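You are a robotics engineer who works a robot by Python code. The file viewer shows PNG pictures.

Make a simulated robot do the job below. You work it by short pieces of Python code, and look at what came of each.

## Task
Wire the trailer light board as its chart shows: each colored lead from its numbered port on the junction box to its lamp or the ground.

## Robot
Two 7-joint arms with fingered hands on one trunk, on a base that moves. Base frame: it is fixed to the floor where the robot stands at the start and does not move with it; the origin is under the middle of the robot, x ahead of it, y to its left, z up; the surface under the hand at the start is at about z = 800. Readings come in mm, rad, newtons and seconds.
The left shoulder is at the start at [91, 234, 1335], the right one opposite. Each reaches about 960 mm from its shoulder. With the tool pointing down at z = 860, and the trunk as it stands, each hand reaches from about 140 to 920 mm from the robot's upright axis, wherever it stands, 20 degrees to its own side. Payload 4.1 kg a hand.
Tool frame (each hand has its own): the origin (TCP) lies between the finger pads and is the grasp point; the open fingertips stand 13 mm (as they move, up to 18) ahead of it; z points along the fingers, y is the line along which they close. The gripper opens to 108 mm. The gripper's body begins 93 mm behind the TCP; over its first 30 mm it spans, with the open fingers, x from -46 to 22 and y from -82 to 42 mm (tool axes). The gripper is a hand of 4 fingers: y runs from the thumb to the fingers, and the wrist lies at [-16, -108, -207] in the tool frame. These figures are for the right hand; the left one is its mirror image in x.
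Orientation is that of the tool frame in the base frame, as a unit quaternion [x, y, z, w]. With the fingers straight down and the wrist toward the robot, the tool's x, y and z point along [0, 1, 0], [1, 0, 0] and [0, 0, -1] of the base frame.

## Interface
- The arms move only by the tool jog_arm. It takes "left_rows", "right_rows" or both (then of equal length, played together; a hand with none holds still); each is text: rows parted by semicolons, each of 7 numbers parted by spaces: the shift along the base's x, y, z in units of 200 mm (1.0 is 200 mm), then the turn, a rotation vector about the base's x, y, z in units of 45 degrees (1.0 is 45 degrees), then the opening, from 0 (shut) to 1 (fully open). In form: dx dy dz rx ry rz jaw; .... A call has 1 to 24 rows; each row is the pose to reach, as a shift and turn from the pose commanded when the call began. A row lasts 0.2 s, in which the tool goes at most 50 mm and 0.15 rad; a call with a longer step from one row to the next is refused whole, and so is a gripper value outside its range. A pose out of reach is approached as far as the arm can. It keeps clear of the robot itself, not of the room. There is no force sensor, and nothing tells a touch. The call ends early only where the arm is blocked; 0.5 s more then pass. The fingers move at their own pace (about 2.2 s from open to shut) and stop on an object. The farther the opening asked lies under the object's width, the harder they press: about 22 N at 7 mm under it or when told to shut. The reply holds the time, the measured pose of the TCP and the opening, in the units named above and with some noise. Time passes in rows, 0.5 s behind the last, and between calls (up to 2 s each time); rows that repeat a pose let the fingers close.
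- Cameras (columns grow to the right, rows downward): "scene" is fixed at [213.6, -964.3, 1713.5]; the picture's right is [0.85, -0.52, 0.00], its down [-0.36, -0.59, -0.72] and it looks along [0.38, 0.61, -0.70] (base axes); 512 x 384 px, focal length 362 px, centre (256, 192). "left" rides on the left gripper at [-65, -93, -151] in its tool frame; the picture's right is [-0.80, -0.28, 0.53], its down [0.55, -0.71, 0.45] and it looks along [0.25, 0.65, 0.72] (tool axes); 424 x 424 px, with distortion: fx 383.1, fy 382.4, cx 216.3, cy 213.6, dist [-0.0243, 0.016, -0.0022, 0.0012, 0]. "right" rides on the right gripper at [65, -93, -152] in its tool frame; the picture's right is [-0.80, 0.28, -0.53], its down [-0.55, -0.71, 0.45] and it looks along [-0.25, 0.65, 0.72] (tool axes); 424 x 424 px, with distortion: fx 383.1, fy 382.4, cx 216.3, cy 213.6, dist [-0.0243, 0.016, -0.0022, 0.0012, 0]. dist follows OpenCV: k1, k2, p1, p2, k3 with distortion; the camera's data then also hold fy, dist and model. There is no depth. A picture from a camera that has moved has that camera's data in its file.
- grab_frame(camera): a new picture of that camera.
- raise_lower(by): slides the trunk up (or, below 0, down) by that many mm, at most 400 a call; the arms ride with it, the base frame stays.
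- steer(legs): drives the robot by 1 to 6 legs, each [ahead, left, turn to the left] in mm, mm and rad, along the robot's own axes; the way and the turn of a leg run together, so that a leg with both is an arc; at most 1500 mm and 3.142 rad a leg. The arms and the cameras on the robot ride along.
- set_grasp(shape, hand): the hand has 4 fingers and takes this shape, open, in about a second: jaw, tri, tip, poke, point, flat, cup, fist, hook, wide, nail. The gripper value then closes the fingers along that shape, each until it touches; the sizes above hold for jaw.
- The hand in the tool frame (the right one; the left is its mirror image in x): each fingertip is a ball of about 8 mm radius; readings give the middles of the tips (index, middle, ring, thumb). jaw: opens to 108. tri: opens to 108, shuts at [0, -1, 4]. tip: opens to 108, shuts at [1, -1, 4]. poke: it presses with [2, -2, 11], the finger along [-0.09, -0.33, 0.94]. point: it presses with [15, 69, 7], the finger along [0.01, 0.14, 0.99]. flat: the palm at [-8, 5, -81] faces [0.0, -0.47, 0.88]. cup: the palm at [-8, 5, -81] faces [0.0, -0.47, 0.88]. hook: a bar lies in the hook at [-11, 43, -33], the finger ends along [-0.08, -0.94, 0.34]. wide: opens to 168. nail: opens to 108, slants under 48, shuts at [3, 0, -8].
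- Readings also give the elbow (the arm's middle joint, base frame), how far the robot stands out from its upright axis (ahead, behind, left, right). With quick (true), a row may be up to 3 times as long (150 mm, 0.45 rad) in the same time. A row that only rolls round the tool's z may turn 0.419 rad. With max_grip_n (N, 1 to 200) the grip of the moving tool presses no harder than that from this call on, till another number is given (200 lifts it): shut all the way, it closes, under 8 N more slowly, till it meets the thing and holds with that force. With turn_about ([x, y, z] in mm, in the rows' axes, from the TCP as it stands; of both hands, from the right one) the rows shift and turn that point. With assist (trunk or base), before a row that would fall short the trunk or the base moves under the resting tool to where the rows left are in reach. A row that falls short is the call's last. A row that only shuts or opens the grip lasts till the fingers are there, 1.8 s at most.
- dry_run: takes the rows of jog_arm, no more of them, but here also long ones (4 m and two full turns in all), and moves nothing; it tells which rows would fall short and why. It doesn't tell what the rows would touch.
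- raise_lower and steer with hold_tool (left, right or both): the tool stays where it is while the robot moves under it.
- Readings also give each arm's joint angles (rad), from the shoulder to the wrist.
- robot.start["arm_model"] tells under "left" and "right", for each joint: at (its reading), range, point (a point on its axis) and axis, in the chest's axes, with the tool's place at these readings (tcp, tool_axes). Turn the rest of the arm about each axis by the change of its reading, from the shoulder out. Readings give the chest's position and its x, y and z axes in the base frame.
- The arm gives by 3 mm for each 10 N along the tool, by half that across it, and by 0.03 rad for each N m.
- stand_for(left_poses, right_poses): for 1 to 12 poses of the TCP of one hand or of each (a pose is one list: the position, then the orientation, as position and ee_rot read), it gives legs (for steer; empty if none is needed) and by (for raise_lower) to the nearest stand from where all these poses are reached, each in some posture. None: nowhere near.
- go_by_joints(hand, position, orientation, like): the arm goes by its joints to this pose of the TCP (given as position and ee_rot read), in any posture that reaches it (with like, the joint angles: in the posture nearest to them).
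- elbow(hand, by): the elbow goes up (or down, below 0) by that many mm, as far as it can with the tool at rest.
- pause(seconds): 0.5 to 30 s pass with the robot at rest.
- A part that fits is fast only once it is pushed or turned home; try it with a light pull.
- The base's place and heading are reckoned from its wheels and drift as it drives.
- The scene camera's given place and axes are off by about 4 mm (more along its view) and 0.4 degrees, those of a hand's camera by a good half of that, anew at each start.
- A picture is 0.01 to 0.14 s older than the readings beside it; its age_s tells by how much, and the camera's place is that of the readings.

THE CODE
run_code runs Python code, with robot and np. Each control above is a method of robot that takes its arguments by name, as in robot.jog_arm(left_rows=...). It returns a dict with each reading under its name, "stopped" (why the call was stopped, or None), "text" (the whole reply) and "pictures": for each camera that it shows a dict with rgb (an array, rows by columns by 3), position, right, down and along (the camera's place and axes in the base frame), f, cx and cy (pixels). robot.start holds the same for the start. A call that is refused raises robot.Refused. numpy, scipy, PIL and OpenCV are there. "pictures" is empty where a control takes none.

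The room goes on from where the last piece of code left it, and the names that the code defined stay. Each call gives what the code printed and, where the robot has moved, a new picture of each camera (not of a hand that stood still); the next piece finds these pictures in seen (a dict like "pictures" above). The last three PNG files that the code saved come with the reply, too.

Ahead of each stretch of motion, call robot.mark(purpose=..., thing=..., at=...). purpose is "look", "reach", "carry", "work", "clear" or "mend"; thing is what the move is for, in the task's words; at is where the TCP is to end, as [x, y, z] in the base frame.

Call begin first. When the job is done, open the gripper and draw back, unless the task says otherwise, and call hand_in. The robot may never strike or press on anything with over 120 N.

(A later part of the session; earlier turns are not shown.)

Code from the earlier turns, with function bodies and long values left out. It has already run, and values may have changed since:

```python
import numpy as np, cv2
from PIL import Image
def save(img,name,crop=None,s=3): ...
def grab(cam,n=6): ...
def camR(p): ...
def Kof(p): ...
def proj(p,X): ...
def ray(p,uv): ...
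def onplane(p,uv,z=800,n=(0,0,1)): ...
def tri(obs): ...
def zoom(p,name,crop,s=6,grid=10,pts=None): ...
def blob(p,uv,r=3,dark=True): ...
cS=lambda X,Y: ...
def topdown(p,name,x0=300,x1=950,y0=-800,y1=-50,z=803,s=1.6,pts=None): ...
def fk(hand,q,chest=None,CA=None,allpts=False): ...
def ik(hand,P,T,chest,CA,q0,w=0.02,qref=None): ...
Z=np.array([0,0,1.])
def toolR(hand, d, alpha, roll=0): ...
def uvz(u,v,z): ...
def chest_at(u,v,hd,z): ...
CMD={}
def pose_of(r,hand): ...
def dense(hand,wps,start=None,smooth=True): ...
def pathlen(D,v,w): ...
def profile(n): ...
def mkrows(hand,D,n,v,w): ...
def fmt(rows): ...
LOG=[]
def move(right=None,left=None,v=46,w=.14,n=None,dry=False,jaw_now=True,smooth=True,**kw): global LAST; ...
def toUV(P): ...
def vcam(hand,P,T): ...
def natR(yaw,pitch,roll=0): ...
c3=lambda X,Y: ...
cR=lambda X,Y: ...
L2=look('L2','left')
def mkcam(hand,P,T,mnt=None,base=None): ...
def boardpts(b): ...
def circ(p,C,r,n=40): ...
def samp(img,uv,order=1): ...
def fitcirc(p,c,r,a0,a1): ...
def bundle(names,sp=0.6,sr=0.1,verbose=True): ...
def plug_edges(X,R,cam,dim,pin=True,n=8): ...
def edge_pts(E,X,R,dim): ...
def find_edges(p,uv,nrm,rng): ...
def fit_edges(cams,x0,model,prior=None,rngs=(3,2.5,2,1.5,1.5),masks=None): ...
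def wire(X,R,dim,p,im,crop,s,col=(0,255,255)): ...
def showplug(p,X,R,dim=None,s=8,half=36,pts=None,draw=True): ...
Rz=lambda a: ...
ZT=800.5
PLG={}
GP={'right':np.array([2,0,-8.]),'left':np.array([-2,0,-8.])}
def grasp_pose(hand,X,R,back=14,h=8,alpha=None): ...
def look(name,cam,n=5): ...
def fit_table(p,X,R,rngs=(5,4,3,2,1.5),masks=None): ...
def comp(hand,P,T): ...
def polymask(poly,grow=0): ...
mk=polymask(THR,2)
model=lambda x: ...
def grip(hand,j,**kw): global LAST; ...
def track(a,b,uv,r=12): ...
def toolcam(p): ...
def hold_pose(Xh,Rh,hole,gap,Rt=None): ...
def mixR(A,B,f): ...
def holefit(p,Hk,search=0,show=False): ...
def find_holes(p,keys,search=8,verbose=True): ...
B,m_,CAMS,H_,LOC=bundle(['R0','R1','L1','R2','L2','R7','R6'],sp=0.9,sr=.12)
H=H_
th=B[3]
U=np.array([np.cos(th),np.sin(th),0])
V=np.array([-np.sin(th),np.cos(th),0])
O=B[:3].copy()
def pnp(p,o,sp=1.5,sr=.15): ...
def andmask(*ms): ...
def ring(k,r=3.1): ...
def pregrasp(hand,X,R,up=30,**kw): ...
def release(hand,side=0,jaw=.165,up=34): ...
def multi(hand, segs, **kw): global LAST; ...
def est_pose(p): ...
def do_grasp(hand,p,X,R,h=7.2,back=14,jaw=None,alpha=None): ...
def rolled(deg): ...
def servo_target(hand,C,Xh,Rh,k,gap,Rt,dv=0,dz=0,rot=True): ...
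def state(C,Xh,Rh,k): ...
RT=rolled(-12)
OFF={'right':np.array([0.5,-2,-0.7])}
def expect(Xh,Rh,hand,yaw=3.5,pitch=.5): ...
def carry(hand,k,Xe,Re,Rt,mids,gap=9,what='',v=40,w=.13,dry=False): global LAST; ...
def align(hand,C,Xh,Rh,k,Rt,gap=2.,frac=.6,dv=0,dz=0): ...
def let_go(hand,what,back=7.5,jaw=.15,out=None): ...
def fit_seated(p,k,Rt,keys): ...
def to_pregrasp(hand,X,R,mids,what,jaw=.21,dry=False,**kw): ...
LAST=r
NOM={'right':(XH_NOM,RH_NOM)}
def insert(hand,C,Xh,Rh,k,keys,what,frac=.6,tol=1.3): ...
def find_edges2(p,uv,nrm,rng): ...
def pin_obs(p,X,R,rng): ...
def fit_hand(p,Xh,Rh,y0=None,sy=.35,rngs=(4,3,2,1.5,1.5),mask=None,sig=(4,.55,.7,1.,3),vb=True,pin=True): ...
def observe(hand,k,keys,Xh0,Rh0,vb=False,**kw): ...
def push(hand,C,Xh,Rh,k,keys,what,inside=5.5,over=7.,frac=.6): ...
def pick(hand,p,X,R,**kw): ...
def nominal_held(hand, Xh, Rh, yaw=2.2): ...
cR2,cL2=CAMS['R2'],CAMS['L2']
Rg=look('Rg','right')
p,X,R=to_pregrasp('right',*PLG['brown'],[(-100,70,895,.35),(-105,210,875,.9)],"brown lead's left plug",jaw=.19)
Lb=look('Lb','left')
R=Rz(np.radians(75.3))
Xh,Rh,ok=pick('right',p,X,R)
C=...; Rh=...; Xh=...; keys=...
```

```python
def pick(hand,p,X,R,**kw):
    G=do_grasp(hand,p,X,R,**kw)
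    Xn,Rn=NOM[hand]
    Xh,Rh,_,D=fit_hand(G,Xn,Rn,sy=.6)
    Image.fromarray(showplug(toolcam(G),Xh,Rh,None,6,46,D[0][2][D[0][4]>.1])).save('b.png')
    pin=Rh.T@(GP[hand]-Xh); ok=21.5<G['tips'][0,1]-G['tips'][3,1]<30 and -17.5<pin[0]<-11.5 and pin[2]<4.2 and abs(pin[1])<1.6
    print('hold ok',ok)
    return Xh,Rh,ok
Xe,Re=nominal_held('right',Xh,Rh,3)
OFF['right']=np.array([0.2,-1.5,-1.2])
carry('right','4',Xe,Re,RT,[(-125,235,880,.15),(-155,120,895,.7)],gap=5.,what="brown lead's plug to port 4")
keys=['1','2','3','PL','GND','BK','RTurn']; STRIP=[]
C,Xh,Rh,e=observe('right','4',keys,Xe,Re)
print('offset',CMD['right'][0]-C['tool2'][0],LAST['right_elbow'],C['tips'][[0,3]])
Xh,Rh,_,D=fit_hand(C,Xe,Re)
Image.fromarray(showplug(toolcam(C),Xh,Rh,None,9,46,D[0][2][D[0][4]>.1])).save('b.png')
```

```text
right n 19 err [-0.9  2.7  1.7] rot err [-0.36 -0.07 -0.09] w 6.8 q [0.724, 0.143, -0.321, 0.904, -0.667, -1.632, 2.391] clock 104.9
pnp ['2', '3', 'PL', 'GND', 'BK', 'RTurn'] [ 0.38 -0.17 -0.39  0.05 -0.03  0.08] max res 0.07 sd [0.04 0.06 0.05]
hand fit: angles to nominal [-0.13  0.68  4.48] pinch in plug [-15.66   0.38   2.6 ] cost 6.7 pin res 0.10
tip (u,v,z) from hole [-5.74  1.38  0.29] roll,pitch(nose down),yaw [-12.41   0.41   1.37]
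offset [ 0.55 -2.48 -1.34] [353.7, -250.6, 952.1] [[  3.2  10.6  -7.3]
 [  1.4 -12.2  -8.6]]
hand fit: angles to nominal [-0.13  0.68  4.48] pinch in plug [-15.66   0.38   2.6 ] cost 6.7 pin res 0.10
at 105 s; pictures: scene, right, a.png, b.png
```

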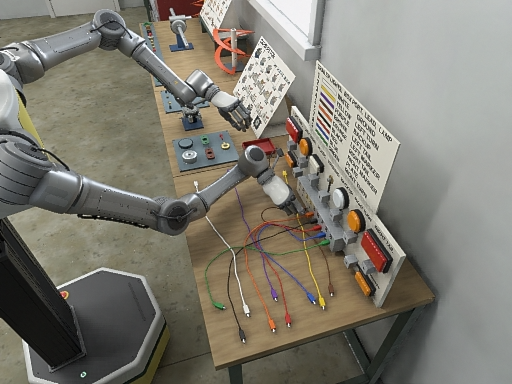

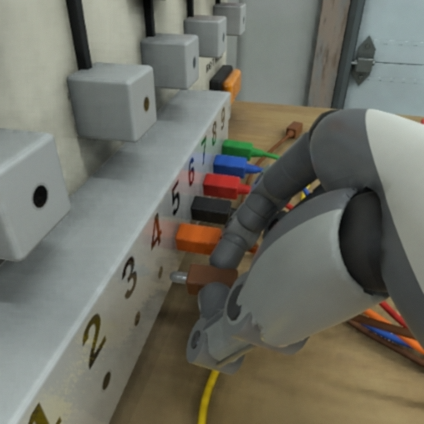

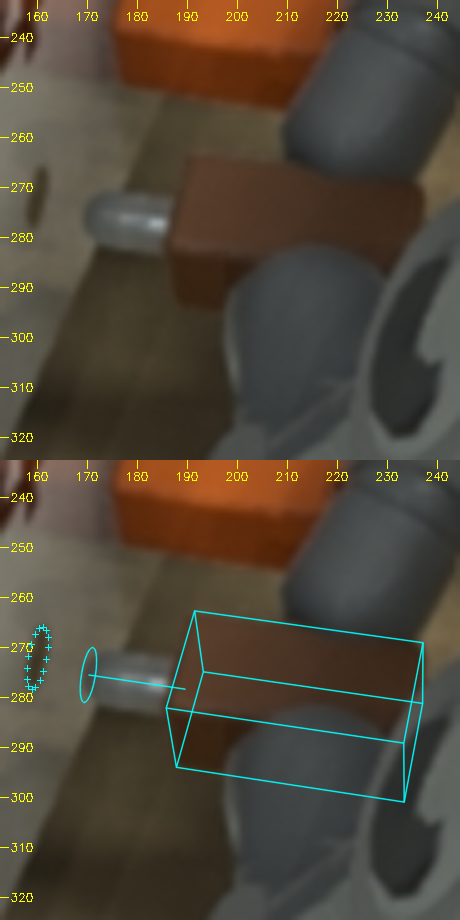

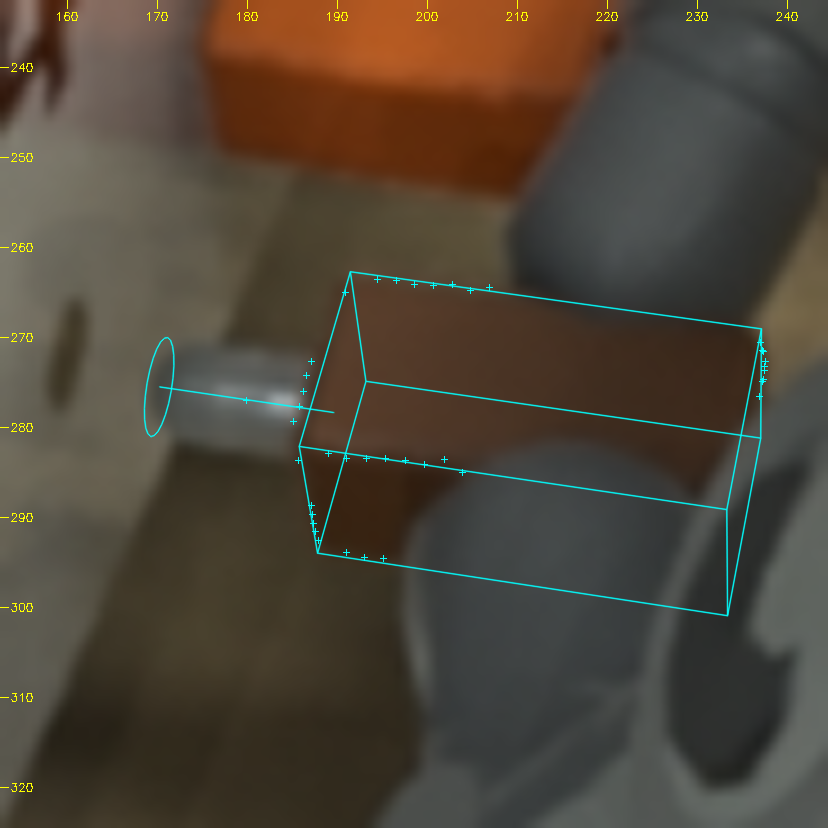

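```python
C,Xh,Rh,e,ok=push('right',C,Xh,Rh,'4',keys,"brown lead's plug into port 4"); print(ok)
c0,CA0=np.array(LAST['chest position']),np.array(LAST['chest axes']); qn=np.array(LAST['right_joint angles'])
for roll in (0,10,15,20):
    T=toolR('right',U,40,roll); P=uvz(11,246,809)-T@GP['right']; q=ik('right',P,T,c0,CA0,qn); print(roll,q[0],'%.1f %.3f %.2f'%q[1:])
for k in '321':
    P,T=hold_pose(Xe,Re,H[k],-16,RT); q=ik('right',P,T,c0,CA0,qn); print(k,q[0],'%.1f %.3f %.2f'%q[1:])
```

```text
tip (u,v,z) from hole [-5.74  1.38  0.29] roll,pitch(nose down),yaw [-12.41   0.41   1.37]
right n 4 err [-1.5  3.4  1.6] rot err [0.08 0.05 0.26] w 9.4 q [0.759, 0.143, -0.316, 0.838, -0.651, -1.606, 2.414] clock 106.4
pnp ['2', '3', 'PL', 'GND', 'BK'] [ 0.02 -0.29  0.04  0.08 -0.09  0.01] max res 0.12 sd [0.04 0.06 0.05]
hand fit: angles to nominal [-0.3   0.41  4.26] pinch in plug [-15.05   0.27   2.48] cost 5.9 pin res -0.22
tip (u,v,z) from hole [3.9  0.49 0.48] roll,pitch(nose down),yaw [-12.14   0.03   0.67]
right n 4 err [-6.4  5.   2.1] rot err [-0.16  0.17 -0.08] w 9.5 q [0.791, 0.141, -0.318, 0.77, -0.641, -1.583, 2.435]
pnp ['2', '3', 'PL', 'GND', 'BK', 'RTurn'] [ 0.98 -1.2  -0.88  0.06 -0.03  0.09] max res 0.43 sd [0.04 0.1  0.07]
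hand fit: angles to nominal [-0.4   0.57  3.54] pinch in plug [-14.02   0.37   2.46] cost 5.5 pin res 1.70
tip (u,v,z) from hole [ 9.74 -0.32  0.04] roll,pitch(nose down),yaw [-12.54   0.15  -0.32]
True
0 [ 1.3  -0.07 -2.43  0.28  1.55 -1.18  3.  ] 19.0 0.042 0.00
10 [ 1.29 -0.05 -2.28  0.23  1.52 -1.1   3.  ] 6.7 0.014 0.00
15 [ 1.27 -0.03 -2.07  0.22  1.35 -1.07  3.  ] 0.5 0.001 0.00
20 [ 1.11  0.03 -0.91  0.37  0.25 -1.19  2.92] 0.0 0.000 0.08
3 [ 0.86  0.03 -0.1   0.6  -0.85 -1.48  2.43] 0.0 0.000 0.43
2 [ 0.92  0.02 -0.21  0.5  -0.76 -1.5   2.51] 0.0 0.000 0.42
1 [ 1.01  0.05 -0.61  0.42 -0.35 -1.55  2.63] 0.0 0.000 0.37
at 108 s; pictures: scene, right, a.png
```

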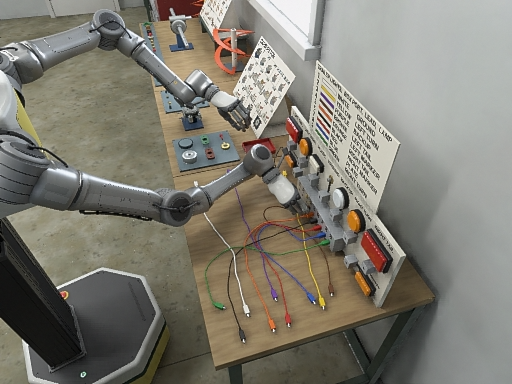

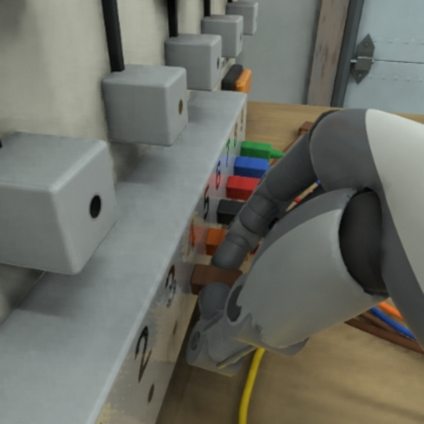

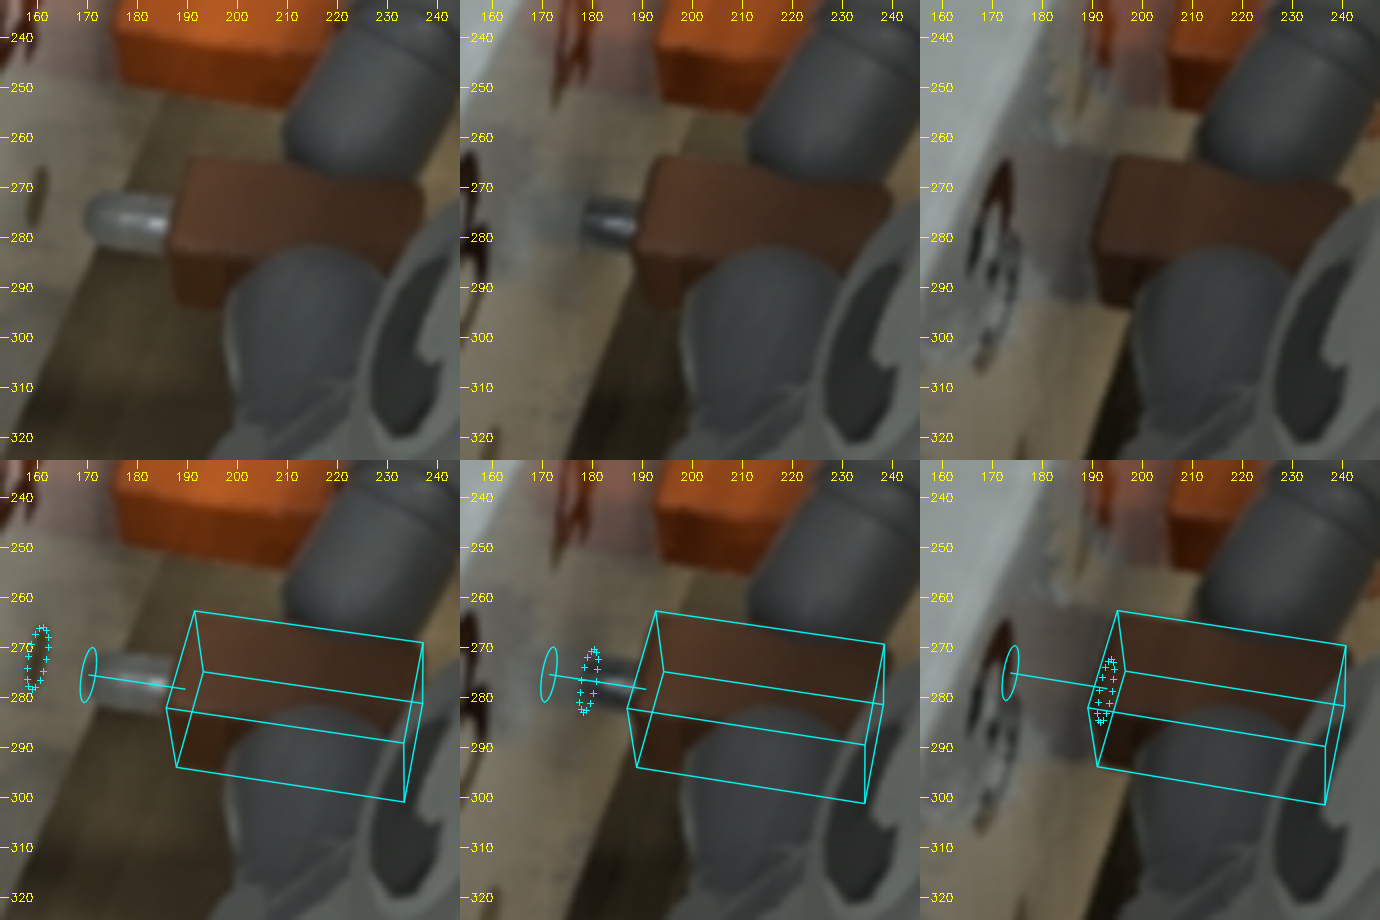

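```python
let_go('right',"brown lead's plug in port 4")
Rg=look('Rg','right'); zoom(Rg,'c.png',(100,200,330,400),2.5,20)
X,R=PLG['purple']; Pp,Tp=pregrasp('right',X,R); P,T,_=CMD['right']
robot.mark(purpose="reach",thing="purple lead's left plug",at=grasp_pose('right',X,R)[0].round().tolist())
TLp=toolR('left',-V,25); PLp=uvz(-300,580,1020)
wl=[(uvz(-200,480,1010),mixR(CMD['left'][1],TLp,.35),.25),(PLp,TLp,.25)]
wr=[(uvz(-110,100,900),mixR(T,Tp,.35),.21),(uvz(-205,240,880),mixR(T,Tp,.9),.21),(Pp,Tp,.21)]
move(right=wr,left=wl,v=44,w=.14)
p=look('pre','right'); X,R=fit_table(p,X,R,masks=[mk]); print('moved',X-PLG['purple'][0],np.degrees(np.arctan2(R[1,0],R[0,0])))
Image.fromarray(showplug(p,X,R,None,6,55)).save('a.png')
print(LAST['left_elbow'])
```

```text
right n 7 err [-1.8  0.3  0. ] rot err [-0.08  0.28  0.05] w 16.3 q [0.733, 0.164, -0.323, 0.979, -0.644, -1.695, 2.342] clock 110.2
right n 15 err [-0.4  1.7  0.3] rot err [ 0.14  0.01 -0.23] w 22.8 q [0.4, 0.257, -0.632, 1.801, 0.096, -1.148, 1.335]
left n 15 err [-1.7  1.8  1.3] rot err [-0.09  0.08  0.07] w 26.7 q [1.428, 1.414, -1.604, 2.028, 1.454, -0.466, 0.904]
moved [0.28 1.66 0.  ] 74.31707065679805
[286.5, 557.0, 1306.0]
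at 114 s; pictures: scene, right, left, c.png, a.png
```

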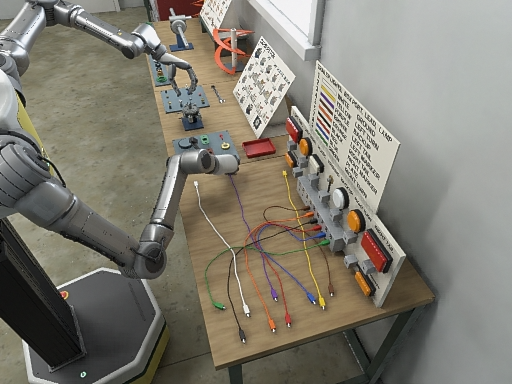

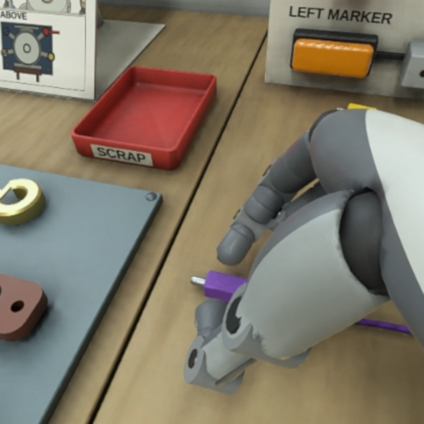

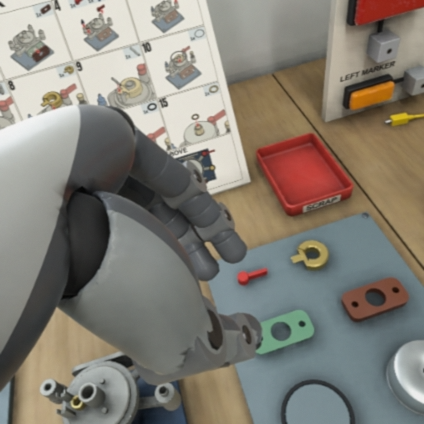

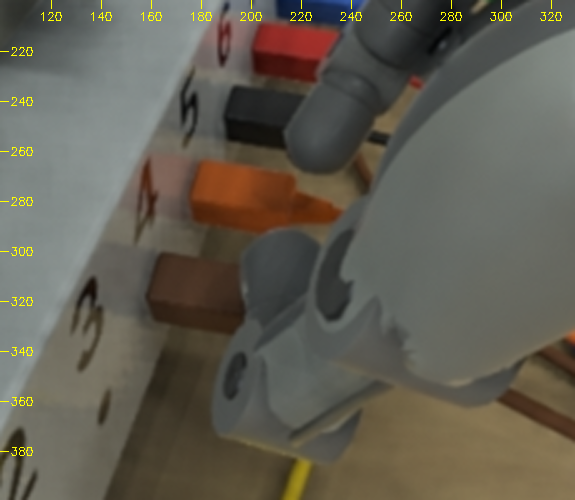

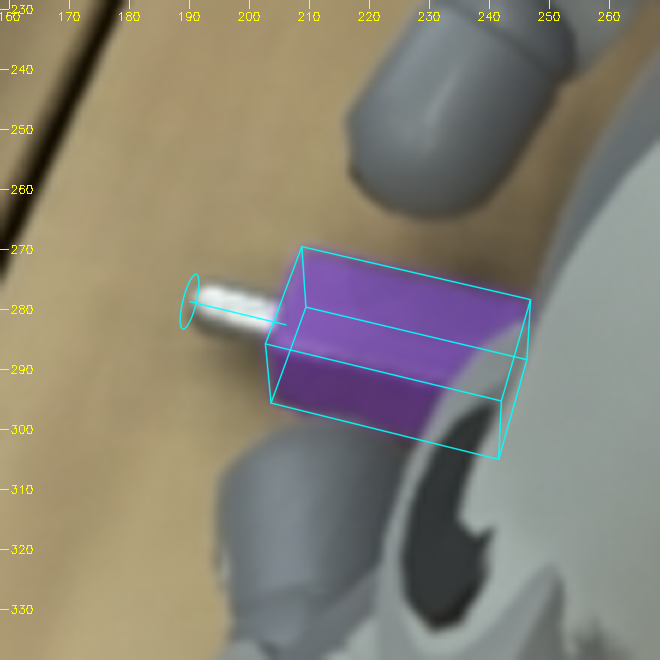

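```python
Lp=look('Lp','left')
Xh,Rh,ok=pick('right',p,X,R)
if ok:
    Xe,Re=nominal_held('right',Xh,Rh,2.7)
    OFF['right']=np.array([0.3,-2.,-1.3])
    carry('right','3',Xe,Re,RT,[(-215,250,900,.2),(-150,130,910,.75)],gap=5.,what="purple lead's plug to port 3")
    keys=['1','2','LTurn','PL','GND','BK','RTurn']; STRIP=[]
    C,Xh,Rh,e=observe('right','3',keys,Xe,Re)
    print('offset',CMD['right'][0]-C['tool2'][0],LAST['right_elbow'],C['tips'][[0,3]])
    if np.hypot(e[1],e[2])<2.2 and -7.5<e[0]<-2:
        C,Xh,Rh,e,ok=push('right',C,Xh,Rh,'3',keys,"purple lead's plug into port 3"); print(ok)
```

```text
offset [ 0.44 -1.69 -1.23]
right n 5 err [-0.6  1.3  4.1] rot err [ 0.06 -0.01  0.  ] w 8.2 q [0.401, 0.241, -0.627, 1.688, 0.087, -1.047, 1.323] clock 116.3
[[  2.9  12.   -7.1]
 [  0.9 -13.6  -8.8]]
hand fit: angles to nominal [0.18 0.15 1.21] pinch in plug [-13.47  -0.08   2.95] cost 4.7 pin res 0.69
hold ok True
right n 19 err [-0.4  1.4  0.6] rot err [-0.1   0.16  0.03] w 5.2 q [0.771, 0.124, -0.377, 0.836, -0.618, -1.641, 2.435] clock 121.1
pnp ['1', '2', 'PL', 'GND', 'BK', 'RTurn'] [-0.09  0.21  0.01 -0.01 -0.18  0.19] max res 0.25 sd [0.04 0.07 0.06]
hand fit: angles to nominal [0.06 0.46 2.16] pinch in plug [-14.19  -0.14   3.16] cost 2.5 pin res 0.09
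tip (u,v,z) from hole [-4.62 -0.28 -0.95] roll,pitch(nose down),yaw [-12.04  -0.1   -0.32]
offset [ 0.45 -1.6  -0.64] [364.4, -236.6, 962.5] [[  3.9  10.7  -7.4]
 [  2.3 -11.8  -9.1]]
tip (u,v,z) from hole [-4.62 -0.28 -0.95] roll,pitch(nose down),yaw [-12.04  -0.1   -0.32]
right n 3 err [-2.7  1.9  0.1] rot err [-0.16  0.   -0.04] w 4.9 q [0.799, 0.124, -0.375, 0.782, -0.607, -1.618, 2.447] clock 122.3
pnp ['1', '2', 'PL', 'GND', 'BK'] [ 1.09 -0.7   1.09  0.17 -0.16  0.06] max res 0.22 sd [0.04 0.07 0.06]
hand fit: angles to nominal [0.03 0.54 4.79] pinch in plug [-13.84  -0.03   3.  ] cost 4.2 pin res 0.56
tip (u,v,z) from hole [4.08 0.22 0.47] roll,pitch(nose down),yaw [-11.92   0.48   2.24]
right n 4 err [-6.5  1.7  1.1] rot err [-0.12 -0.01 -0.15] w 5.9 q [0.833, 0.119, -0.377, 0.716, -0.597, -1.588, 2.466]
pnp ['1', '2', 'PL', 'GND', 'BK', 'RTurn'] [ 1.21  1.42 -0.08  0.   -0.    0.06] max res 0.29 sd [0.04 0.08 0.05]
hand fit: angles to nominal [-0.05  0.46  3.24] pinch in plug [-12.14   0.05   3.16] cost 2.1 pin res 0.38
tip (u,v,z) from hole [9.31 0.4  0.29] roll,pitch(nose down),yaw [-12.17   0.2    0.61]
True
at 124 s; pictures: scene, right, b.png, a.png
```

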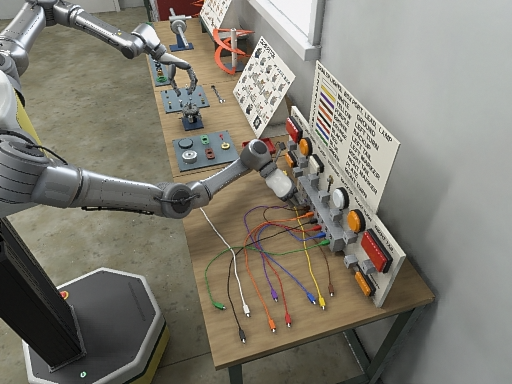

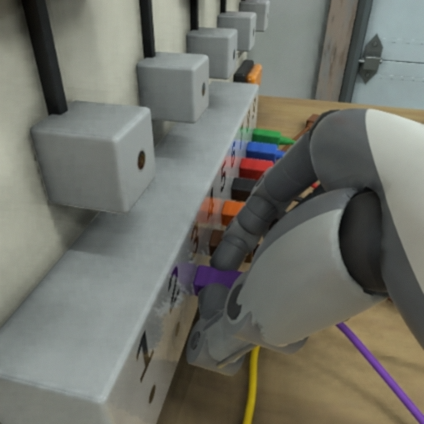

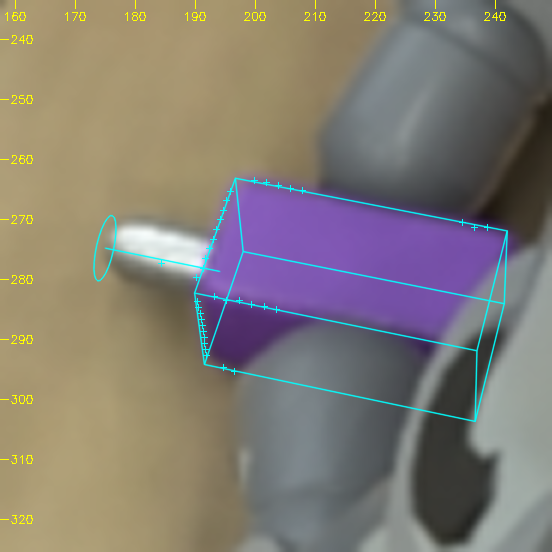

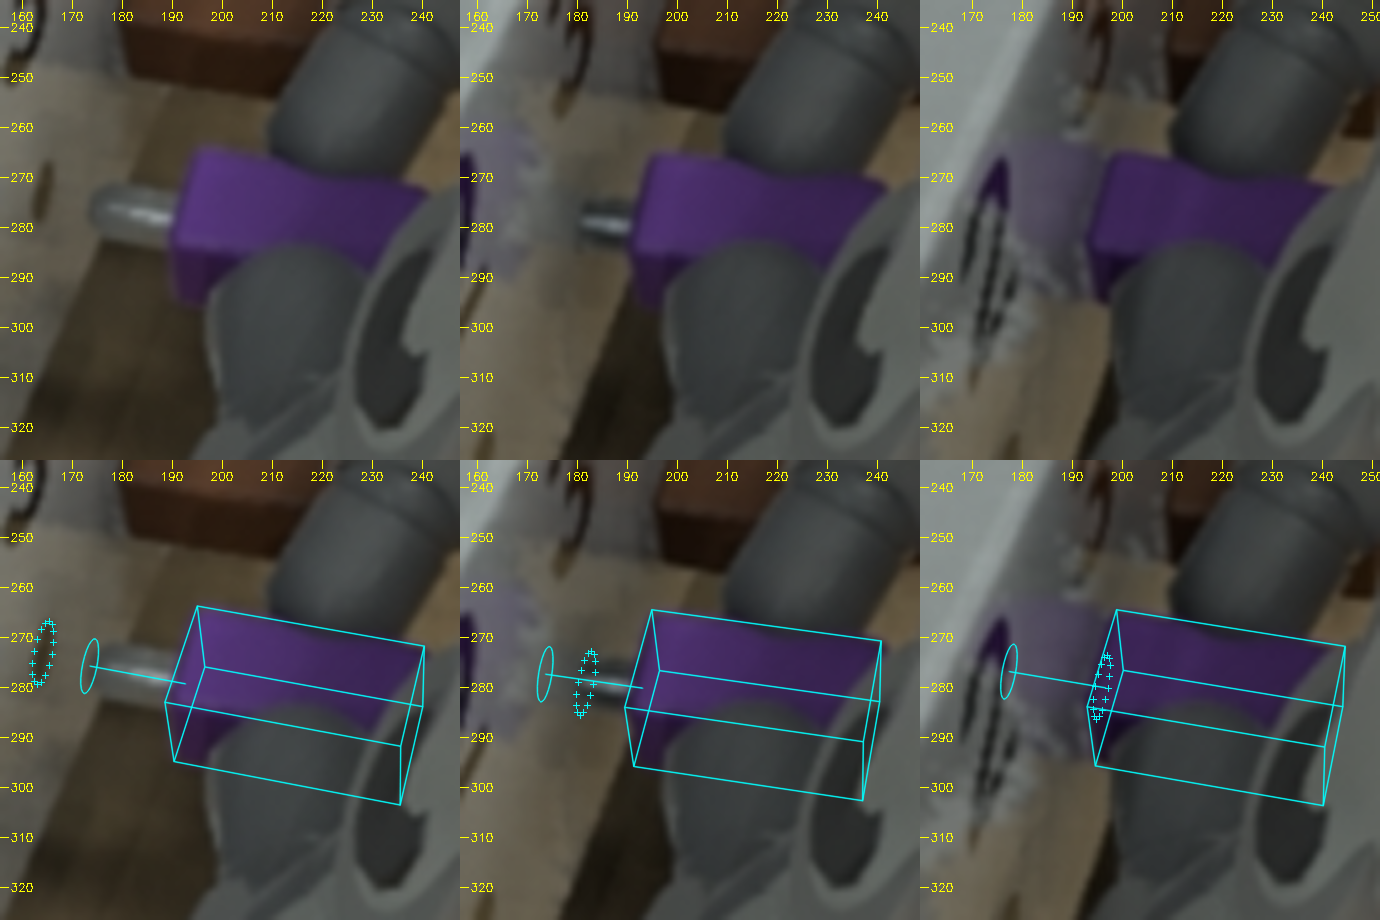

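```python
P,T=pose_of(LOG[[i for i,l in enumerate(LOG) if abs(l['clock']-99)<0.9][0]],'right')
for nm,uv,x in (('MCP',(257,206),12),('PIP',(269,255),11),('DIP',(291,274),10),('mPIP',(292,252),-3),('mDIP',(314,241),-3),('tIP',(360,245),12),('tMCP',(330,207),14),('tCMC',(296,151),14)):
    Q=onplane(Lb,uv,(P+T[:,0]*x)@T[:,0],T[:,0])[0]; print(nm,T.T@(Q-P))
def hand_spheres(hand,w):
    o=w/2; ch=[[((2,8+o,-8),8),((2,22+o,-17),7.5),((3,38+.8*o,-41),8.5),((4,31,-85),12)],
      [((-14,31,-88),12),((-12,34,-36),8.5),((-11,8,-36),8),((-10,-3,-55),8)],
      [((-32,28,-92),12),((-30,28,-43),8.5),((-28,3,-44),8),((-27,-7,-63),8)],
      [((1,-8-o,-9),8.5),((0,-27-o,-25),12),((2,-36,-62),14),((0,-20,-105),20)],
      [((2,22,-105),20),((-27,22,-105),20),((-27,-55,-112),22),((2,-55,-112),22),((2,22,-105),20)],
      [((-14,-45,-135),42),((-16,-108,-207),46)],[((30,-85,-160),12),((65,-93,-152),24)]]
    out=[];nm=[]
    for n,c in zip(('index','middle','ring','thumb','palm','wrist','camera'),ch):
        for (a,ra),(b,rb) in zip(c[:-1],c[1:]):
            for t in np.linspace(0,1,6): out.append(np.r_[np.array(a)*(1-t)+np.array(b)*t,ra*(1-t)+rb*t]); nm.append(n)
    out=np.array(out)
    if hand=='left': out[:,0]*=-1
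    return out,nm
BOX={'jbox':(0,42,-149,149,820,881),'board':(42,56,-338,338,800,1045),'chart':(48,60,-215,215,1000,1340),'table':(-500,300,-352,2000,700,800.3)}
for k,(a,c,d) in LOC.items():
    if not k.isdigit(): BOX['s'+k]=(12,42,c-14,c+14,O[2]+d-14,O[2]+d+14)
for s in (1,-1):
    BOX['marker%d'%s]=(22,42,*sorted((s*245,s*314)),823,856); BOX['tail%d'%s]=(16,42,*sorted((s*222,s*328)),948,1002); BOX['turn%d'%s]=(15,42,*sorted((s*141,s*203)),944,1006)
BOX['backup']=(15,42,-111,-53,946,1004);BOX['plate']=(20,42,50,114,958,992)
def clearance(hand,P,T,w,extra=None,top=5):
    S_,nm=hand_spheres(hand,w); Q=P+S_[:,:3]@T.T; q=np.c_[(Q-O)@U,(Q-O)@V,Q[:,2]]; res=[]
    for k,b in {**BOX,**(extra or {})}.items():
        lo=np.array(b[0::2]);hi=np.array(b[1::2]); d=np.linalg.norm(np.maximum(np.maximum(lo-q,q-hi),0),axis=1)-S_[:,3]
        for n in set(nm):
            m=np.array([x==n for x in nm]); res.append((round(float(d[m].min()),1),n,k))
    return sorted(res)[:top]
for a,roll in ((36,16),(33,18),(33,12),(40,16)):
    T=toolR('right',U,a,roll); P=uvz(12,248,811)-T@GP['right']; print(a,roll,clearance('right',P,T,2,top=8),ik('right',P,T,c0,CA0,qn)[0:2])
```

```text
MCP [ 12.    35.72 -82.97]
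PIP [ 11.    50.14 -37.49]
DIP [ 10.    35.63 -13.78]
mPIP [ -3.    35.13 -31.26]
mDIP [ -3.     5.87 -32.25]
tIP [ 12.   -44.16 -15.91]
tMCP [ 14.   -37.11 -50.93]
tCMC [  14.    -32.37 -102.84]
36 16 [(0.2, 'index', 'table'), (3.6, 'ring', 'table'), (4.9, 'thumb', 'table'), (5.4, 'index', 'sLM'), (5.5, 'thumb', 'marker1'), (6.7, 'middle', 'table'), (10.5, 'index', 'marker1'), (13.7, 'camera', 'tail1')] (array([ 1.34,  0.03, -2.2 ,  0.37,  1.55, -1.06,  3.  ]), np.float64(1.3248459243559276))
33 18 [(-0.1, 'index', 'table'), (4.9, 'ring', 'table'), (5.1, 'thumb', 'marker1'), (5.2, 'index', 'sLM'), (5.3, 'thumb', 'table'), (5.6, 'camera', 'tail1'), (6.8, 'middle', 'table'), (10.7, 'index', 'marker1')] (array([ 1.35,  0.05, -2.12,  0.37,  1.55, -1.06,  2.93]), np.float64(1.4092701603548248))
33 12 [(0.8, 'index', 'table'), (3.3, 'index', 'sLM'), (4.4, 'thumb', 'table'), (5.6, 'camera', 'tail1'), (5.6, 'thumb', 'marker1'), (8.0, 'ring', 'table'), (10.1, 'index', 'marker1'), (10.6, 'middle', 'table')] (array([ 1.35,  0.03, -2.2 ,  0.37,  1.56, -1.11,  2.93]), np.float64(9.045428924730421))
40 16 [(0.2, 'index', 'table'), (0.5, 'ring', 'table'), (4.8, 'middle', 'table'), (4.8, 'thumb', 'table'), (5.7, 'thumb', 'marker1'), (6.7, 'index', 'sLM'), (10.5, 'index', 'marker1'), (21.6, 'middle', 'sLM')] (array([ 1.25, -0.01, -1.83,  0.24,  1.13, -1.1 ,  3.  ]), np.float64(0.09871199941952498))
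at 124 s; pictures: none, as the robot has not moved
```

```python
let_go('right',"purple lead's plug in port 3")
Rg=look('Rg','right'); zoom(Rg,'c.png',(100,200,330,400),2.5,20)
Tn1=toolR('right',U,37,16); Gp=lambda u,v,z,T=Tn1:uvz(u,v,z)-T@GP['right']
P,T,_=CMD['right']
wp=[(Gp(-55,170,865),mixR(T,Tn1,.6),.03),(Gp(-30,246,850),Tn1,.0),(Gp(8,247,824),Tn1,0),(Gp(12,247,811),Tn1,0)]
move(right=wp,dry=True);
S=look('S','scene'); topdown(S,'a.png',x0=300,x1=900,y0=-800,y1=0,s=1.5);
```

```text
right n 7 err [-0.6  0.8  1.2] rot err [-0.08  0.01  0.1 ] w 17.1 q [0.773, 0.148, -0.386, 0.937, -0.6, -1.714, 2.374] clock 126.5
8 rows: every row is in reach
right fingertips at the last pose, as now bent (base frame): [[861.0, -164.0, 807.0], [829.0, -144.0, 840.0], [811.0, -136.0, 838.0], [867.0, -133.0, 817.0]]
at 126 s; pictures: scene, right, c.png, a.png
```

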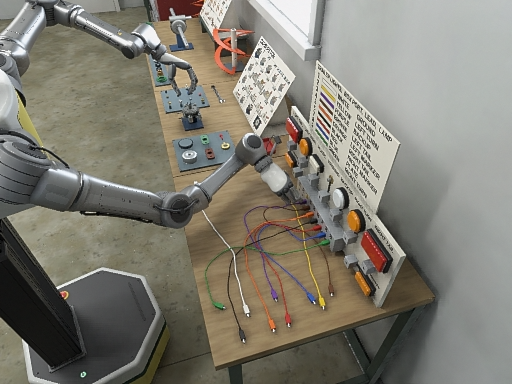

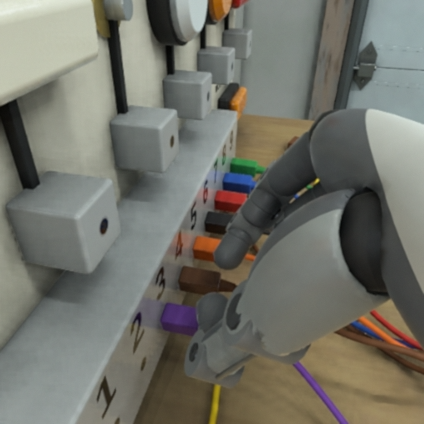

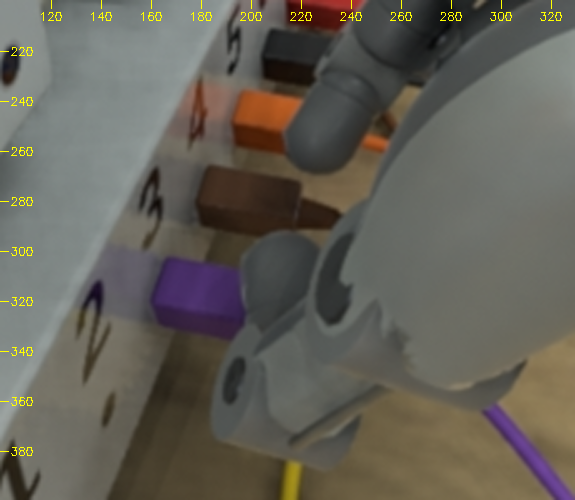

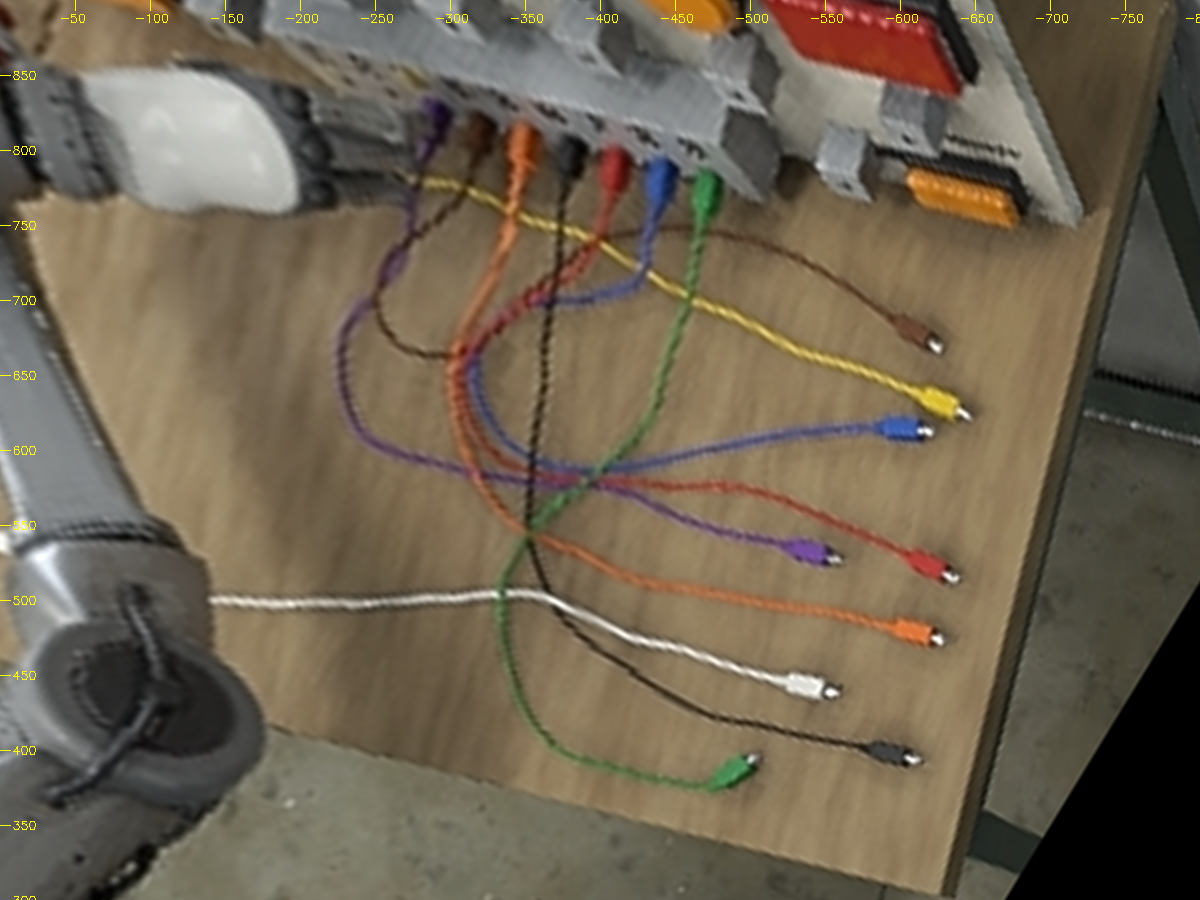

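```python
robot.mark(purpose="reach",thing="yellow lead's left plug, to slide it out from under the marker lamp",at=Gp(12,247,811).round().tolist())
move(right=[(Gp(-55,170,865),mixR(T,Tn1,.6),.05),(Gp(-28,246,845),Tn1,.04)],v=36,w=.12)
p=look('n1','right'); C=pnp(p,find_holes(p,['LM','LTail','LTurn'],verbose=True))
X,R=fit_table(C,*PLG['yellow'],masks=[mk]); print(toUV(X),np.degrees(np.arctan2(R[1,0],R[0,0])-th), 'G',toUV(C['tool2'][0]+C['tool2'][1]@GP['right']),p['tips'])
Image.fromarray(showplug(C,X,R,None,6,70)).save('a.png')
```

```text
right n 8 err [-0.8  1.   1.3] rot err [-0.28  0.21 -0.02] w 4.7 q [0.93, -0.031, -0.396, 0.777, -0.286, -1.534, 2.674]
  LM [171.52 197.72] off [ 0.59 -1.38] depth 0.61 ring 0.024 rad 3.03
  LTail [ 52.65 268.15] off [ 0.3  -1.31] depth 0.92 ring 0.004 rad 3.16
  LTurn [156.98  49.32] off [ 0.7  -1.77] depth 0.76 ring 0.008 rad 3.11
pnp ['LM', 'LTail', 'LTurn'] [ 0.31  0.43 -0.43  0.17 -0.03  0.13] max res 0.08 sd [0.1  0.11 0.15]
[ -3.61 257.   805.7 ] 80.86902476781466 G [-28.81 247.3  845.88] [[  4.1   9.6  -6.4]
 [ -8.9  -4.5 -51.3]
 [-27.   -7.4 -60.2]
 [  2.5 -11.4  -9. ]]
at 129 s; pictures: scene, right, a.png
```

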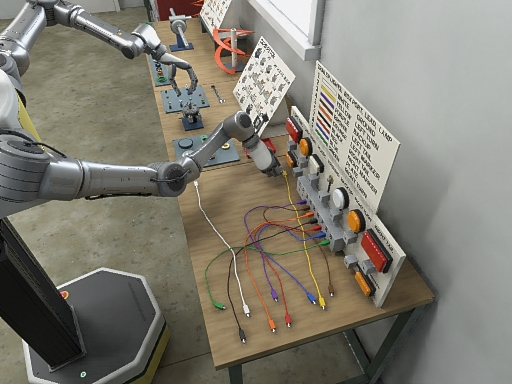

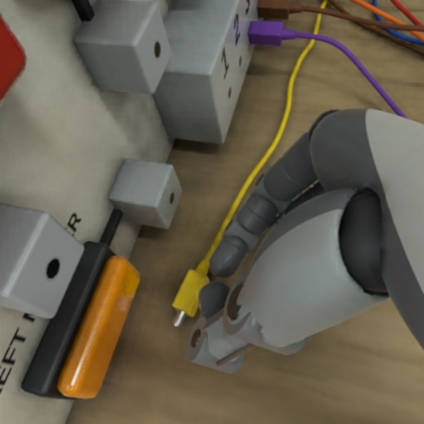

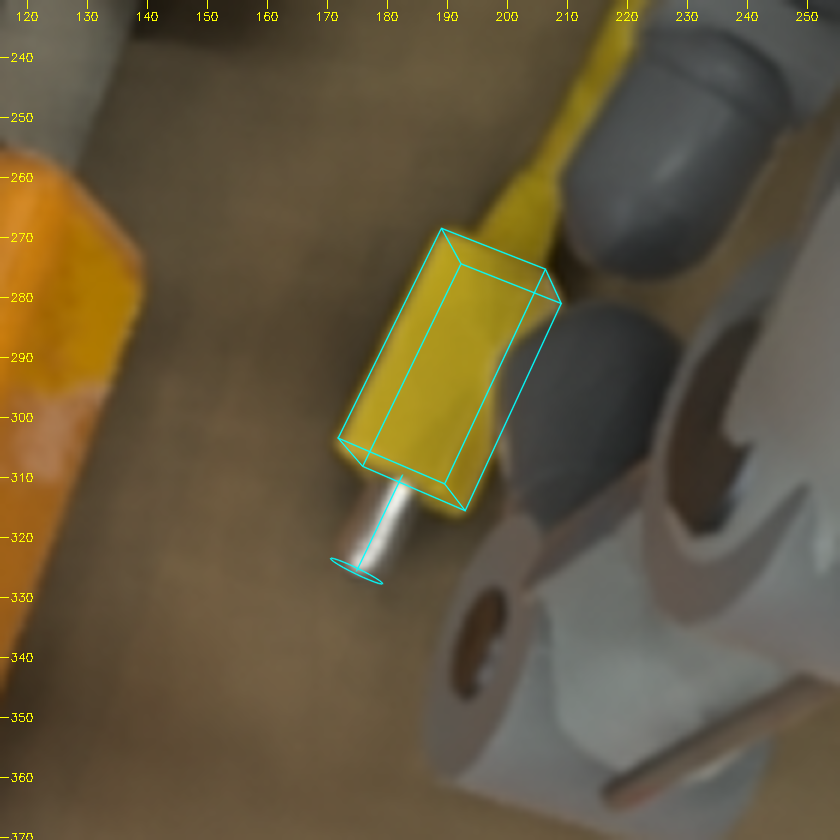

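```python
off=CMD['right'][0]-C['tool2'][0]; Tn2=toolR('right',U,35,7)
robot.mark(purpose="work",thing="yellow lead's left plug, slid out from under the marker lamp",at=Gp(-72,240,811,Tn2).round().tolist())
j=CMD['right'][2]
multi('right',[('path',[(Gp(7,248,826)+off,Tn1,j),(Gp(12.5,248,812.2)+off,Tn1,j)],12,.1),
               ('path',[(Gp(-25,246,811.3,mixR(Tn1,Tn2,.7))+off,mixR(Tn1,Tn2,.7),j),(Gp(-72,240,810.8,Tn2)+off,Tn2,j)],12,.1)])
p=look('n2','right'); zoom(p,'a.png',(100,150,330,424),4,20)
```

```text
right n 15 err [-1.7  0.8  0.3] rot err [-0.23 -0.07 -0.14] w 5.1 q [0.972, 0.185, -1.077, 0.963, 0.264, -1.71, 2.976] clock 132.5
at 133 s; pictures: scene, right, a.png
```

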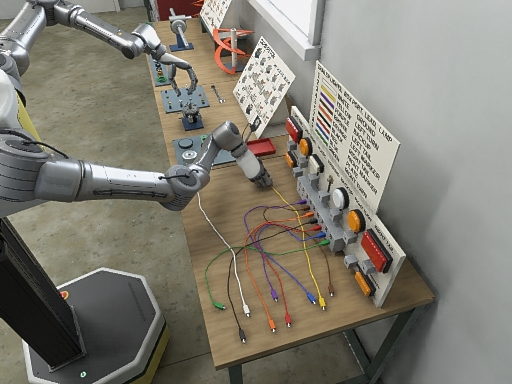

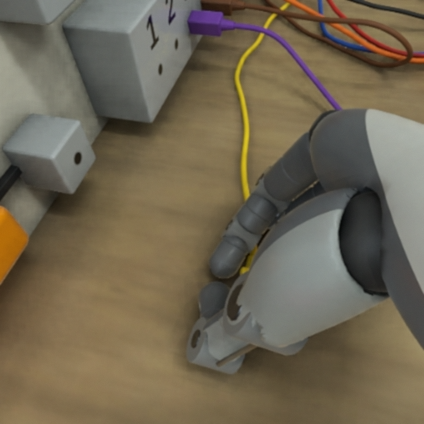

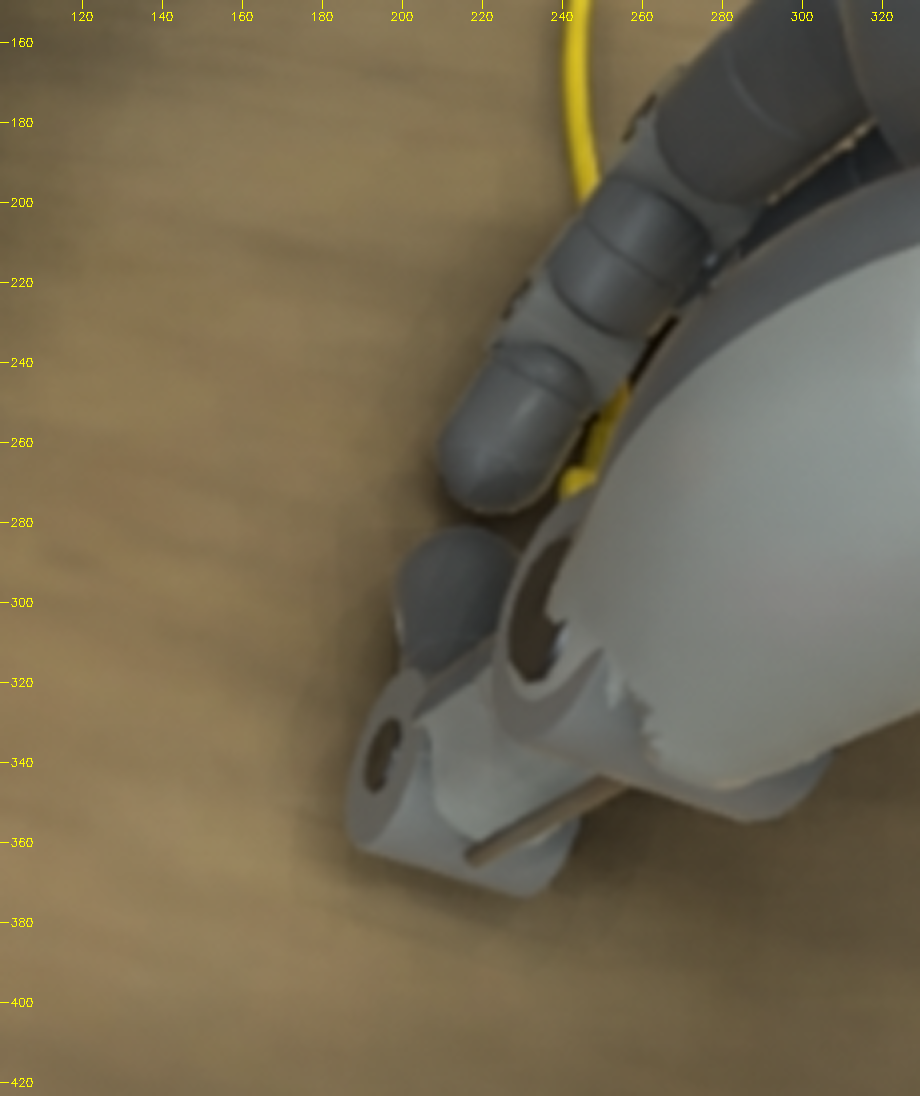

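```python
c=onplane(p,(240.5,267),ZT+10)[0]; a=onplane(p,(246,200),ZT+2)[0]; print(toUV(c),toUV(a),toUV(onplane(p,(252,250),ZT+5)[0]))
yaw=th+np.radians(101); R=Rz(yaw); X=c+R@[22.4,5.6,0]; X[2]=ZT+5.2; print(toUV(X))
Pp,Tp=pregrasp('right',X,R); P,T,_=CMD['right']
print(clearance('right',*grasp_pose('right',X,R),22))
robot.mark(purpose="reach",thing="yellow lead's left plug",at=grasp_pose('right',X,R)[0].round().tolist())
move(right=[(P+22*Z+4*U,T,.04),(P+45*Z-25*U,mixR(T,Tp,.45),.15),(Pp,Tp,.21)],v=16,w=.14)
p=look('pre','right'); X2,R2_=fit_table(p,X,R,masks=[mk],rngs=(8,6,5,4,3,2,1.5)); print('moved',X2-X,toUV(X2),np.degrees(np.arctan2(R2_[1,0],R2_[0,0])-th))
Image.fromarray(showplug(p,X2,R2_,None,6,55)).save('a.png')
```

```text
[-80.28 229.9  810.5 ] [-71.84 182.69 802.5 ] [-82.92 216.24 805.5 ]
[-90.05 250.82 805.7 ]
[(-0.1, 'thumb', 'table'), (0.2, 'index', 'table'), (10.0, 'ring', 'table'), (14.6, 'middle', 'table'), (32.6, 'palm', 'jbox')]
right n 16 err [-1.4  0.7  0. ] rot err [ 0.08  0.09 -0.15] w 20.8 q [0.949, 0.845, -1.354, 1.534, 0.6, -0.429, 1.667]
moved [-0.97  2.55  0.  ] [-91.62 253.04 805.7 ] 106.6320075718805
at 136 s; pictures: scene, right, a.png
```

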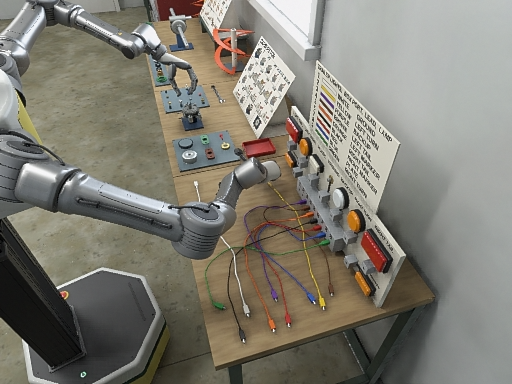

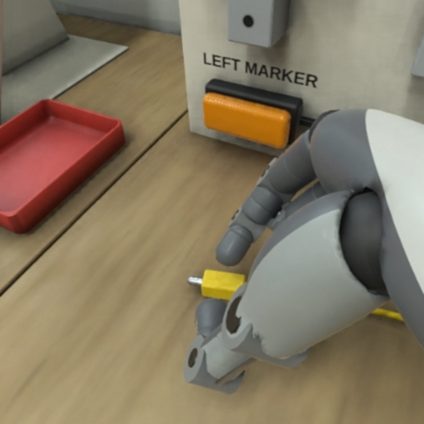

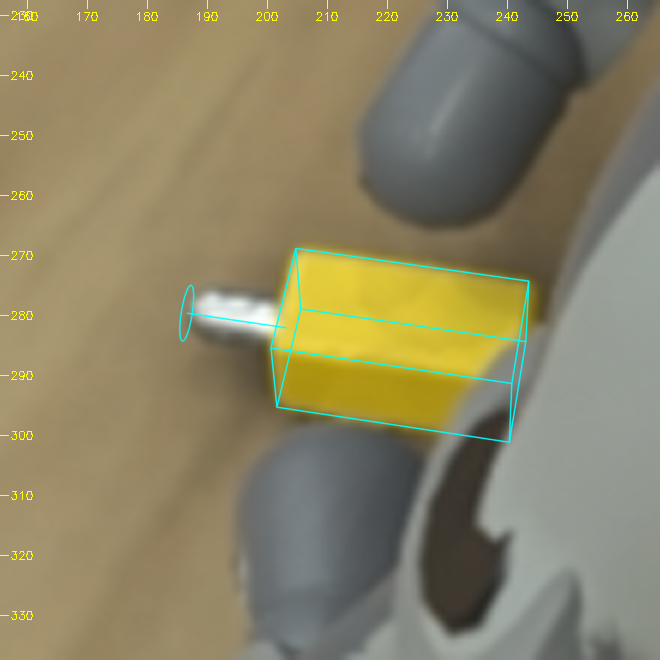

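```python
print(clearance('right',*grasp_pose('right',X2,R2_),22))
Xh,Rh,ok=pick('right',p,X2,R2_)
Xe,Re=nominal_held('right',Xh,Rh,2.7)
OFF['right']=np.array([0.5,-1.7,-0.8])
mids=[(-150,220,875,.25),(-140,140,890,.8)]
carry('right','2',Xe,Re,RT,mids,gap=-16,dry=True);
```

```text
[(-0.1, 'thumb', 'table'), (0.2, 'index', 'table'), (10.0, 'ring', 'table'), (14.6, 'middle', 'table'), (28.5, 'palm', 'jbox')]
offset [ 1.43 -0.72 -1.02]
right n 6 err [-0.7  0.8  2.2] rot err [0.15 0.02 0.14] w 9.9 q [1.056, 0.787, -1.543, 1.353, 0.817, -0.215, 1.499] clock 138.3
[[  2.9  11.2  -7. ]
 [  0.6 -13.9  -9.7]]
hand fit: angles to nominal [-0.37  0.15  1.27] pinch in plug [-14.94  -0.39   3.17] cost 6.5 pin res 0.80
hold ok True
21 every row is in reach
right fingertips at the last pose, as now bent (base frame): [[803.0, -308.0, 843.0], [776.0, -277.0, 867.0], [758.0, -268.0, 863.0], [808.0, -284.0, 838.0]]
at 138 s; pictures: scene, right, b.png
```

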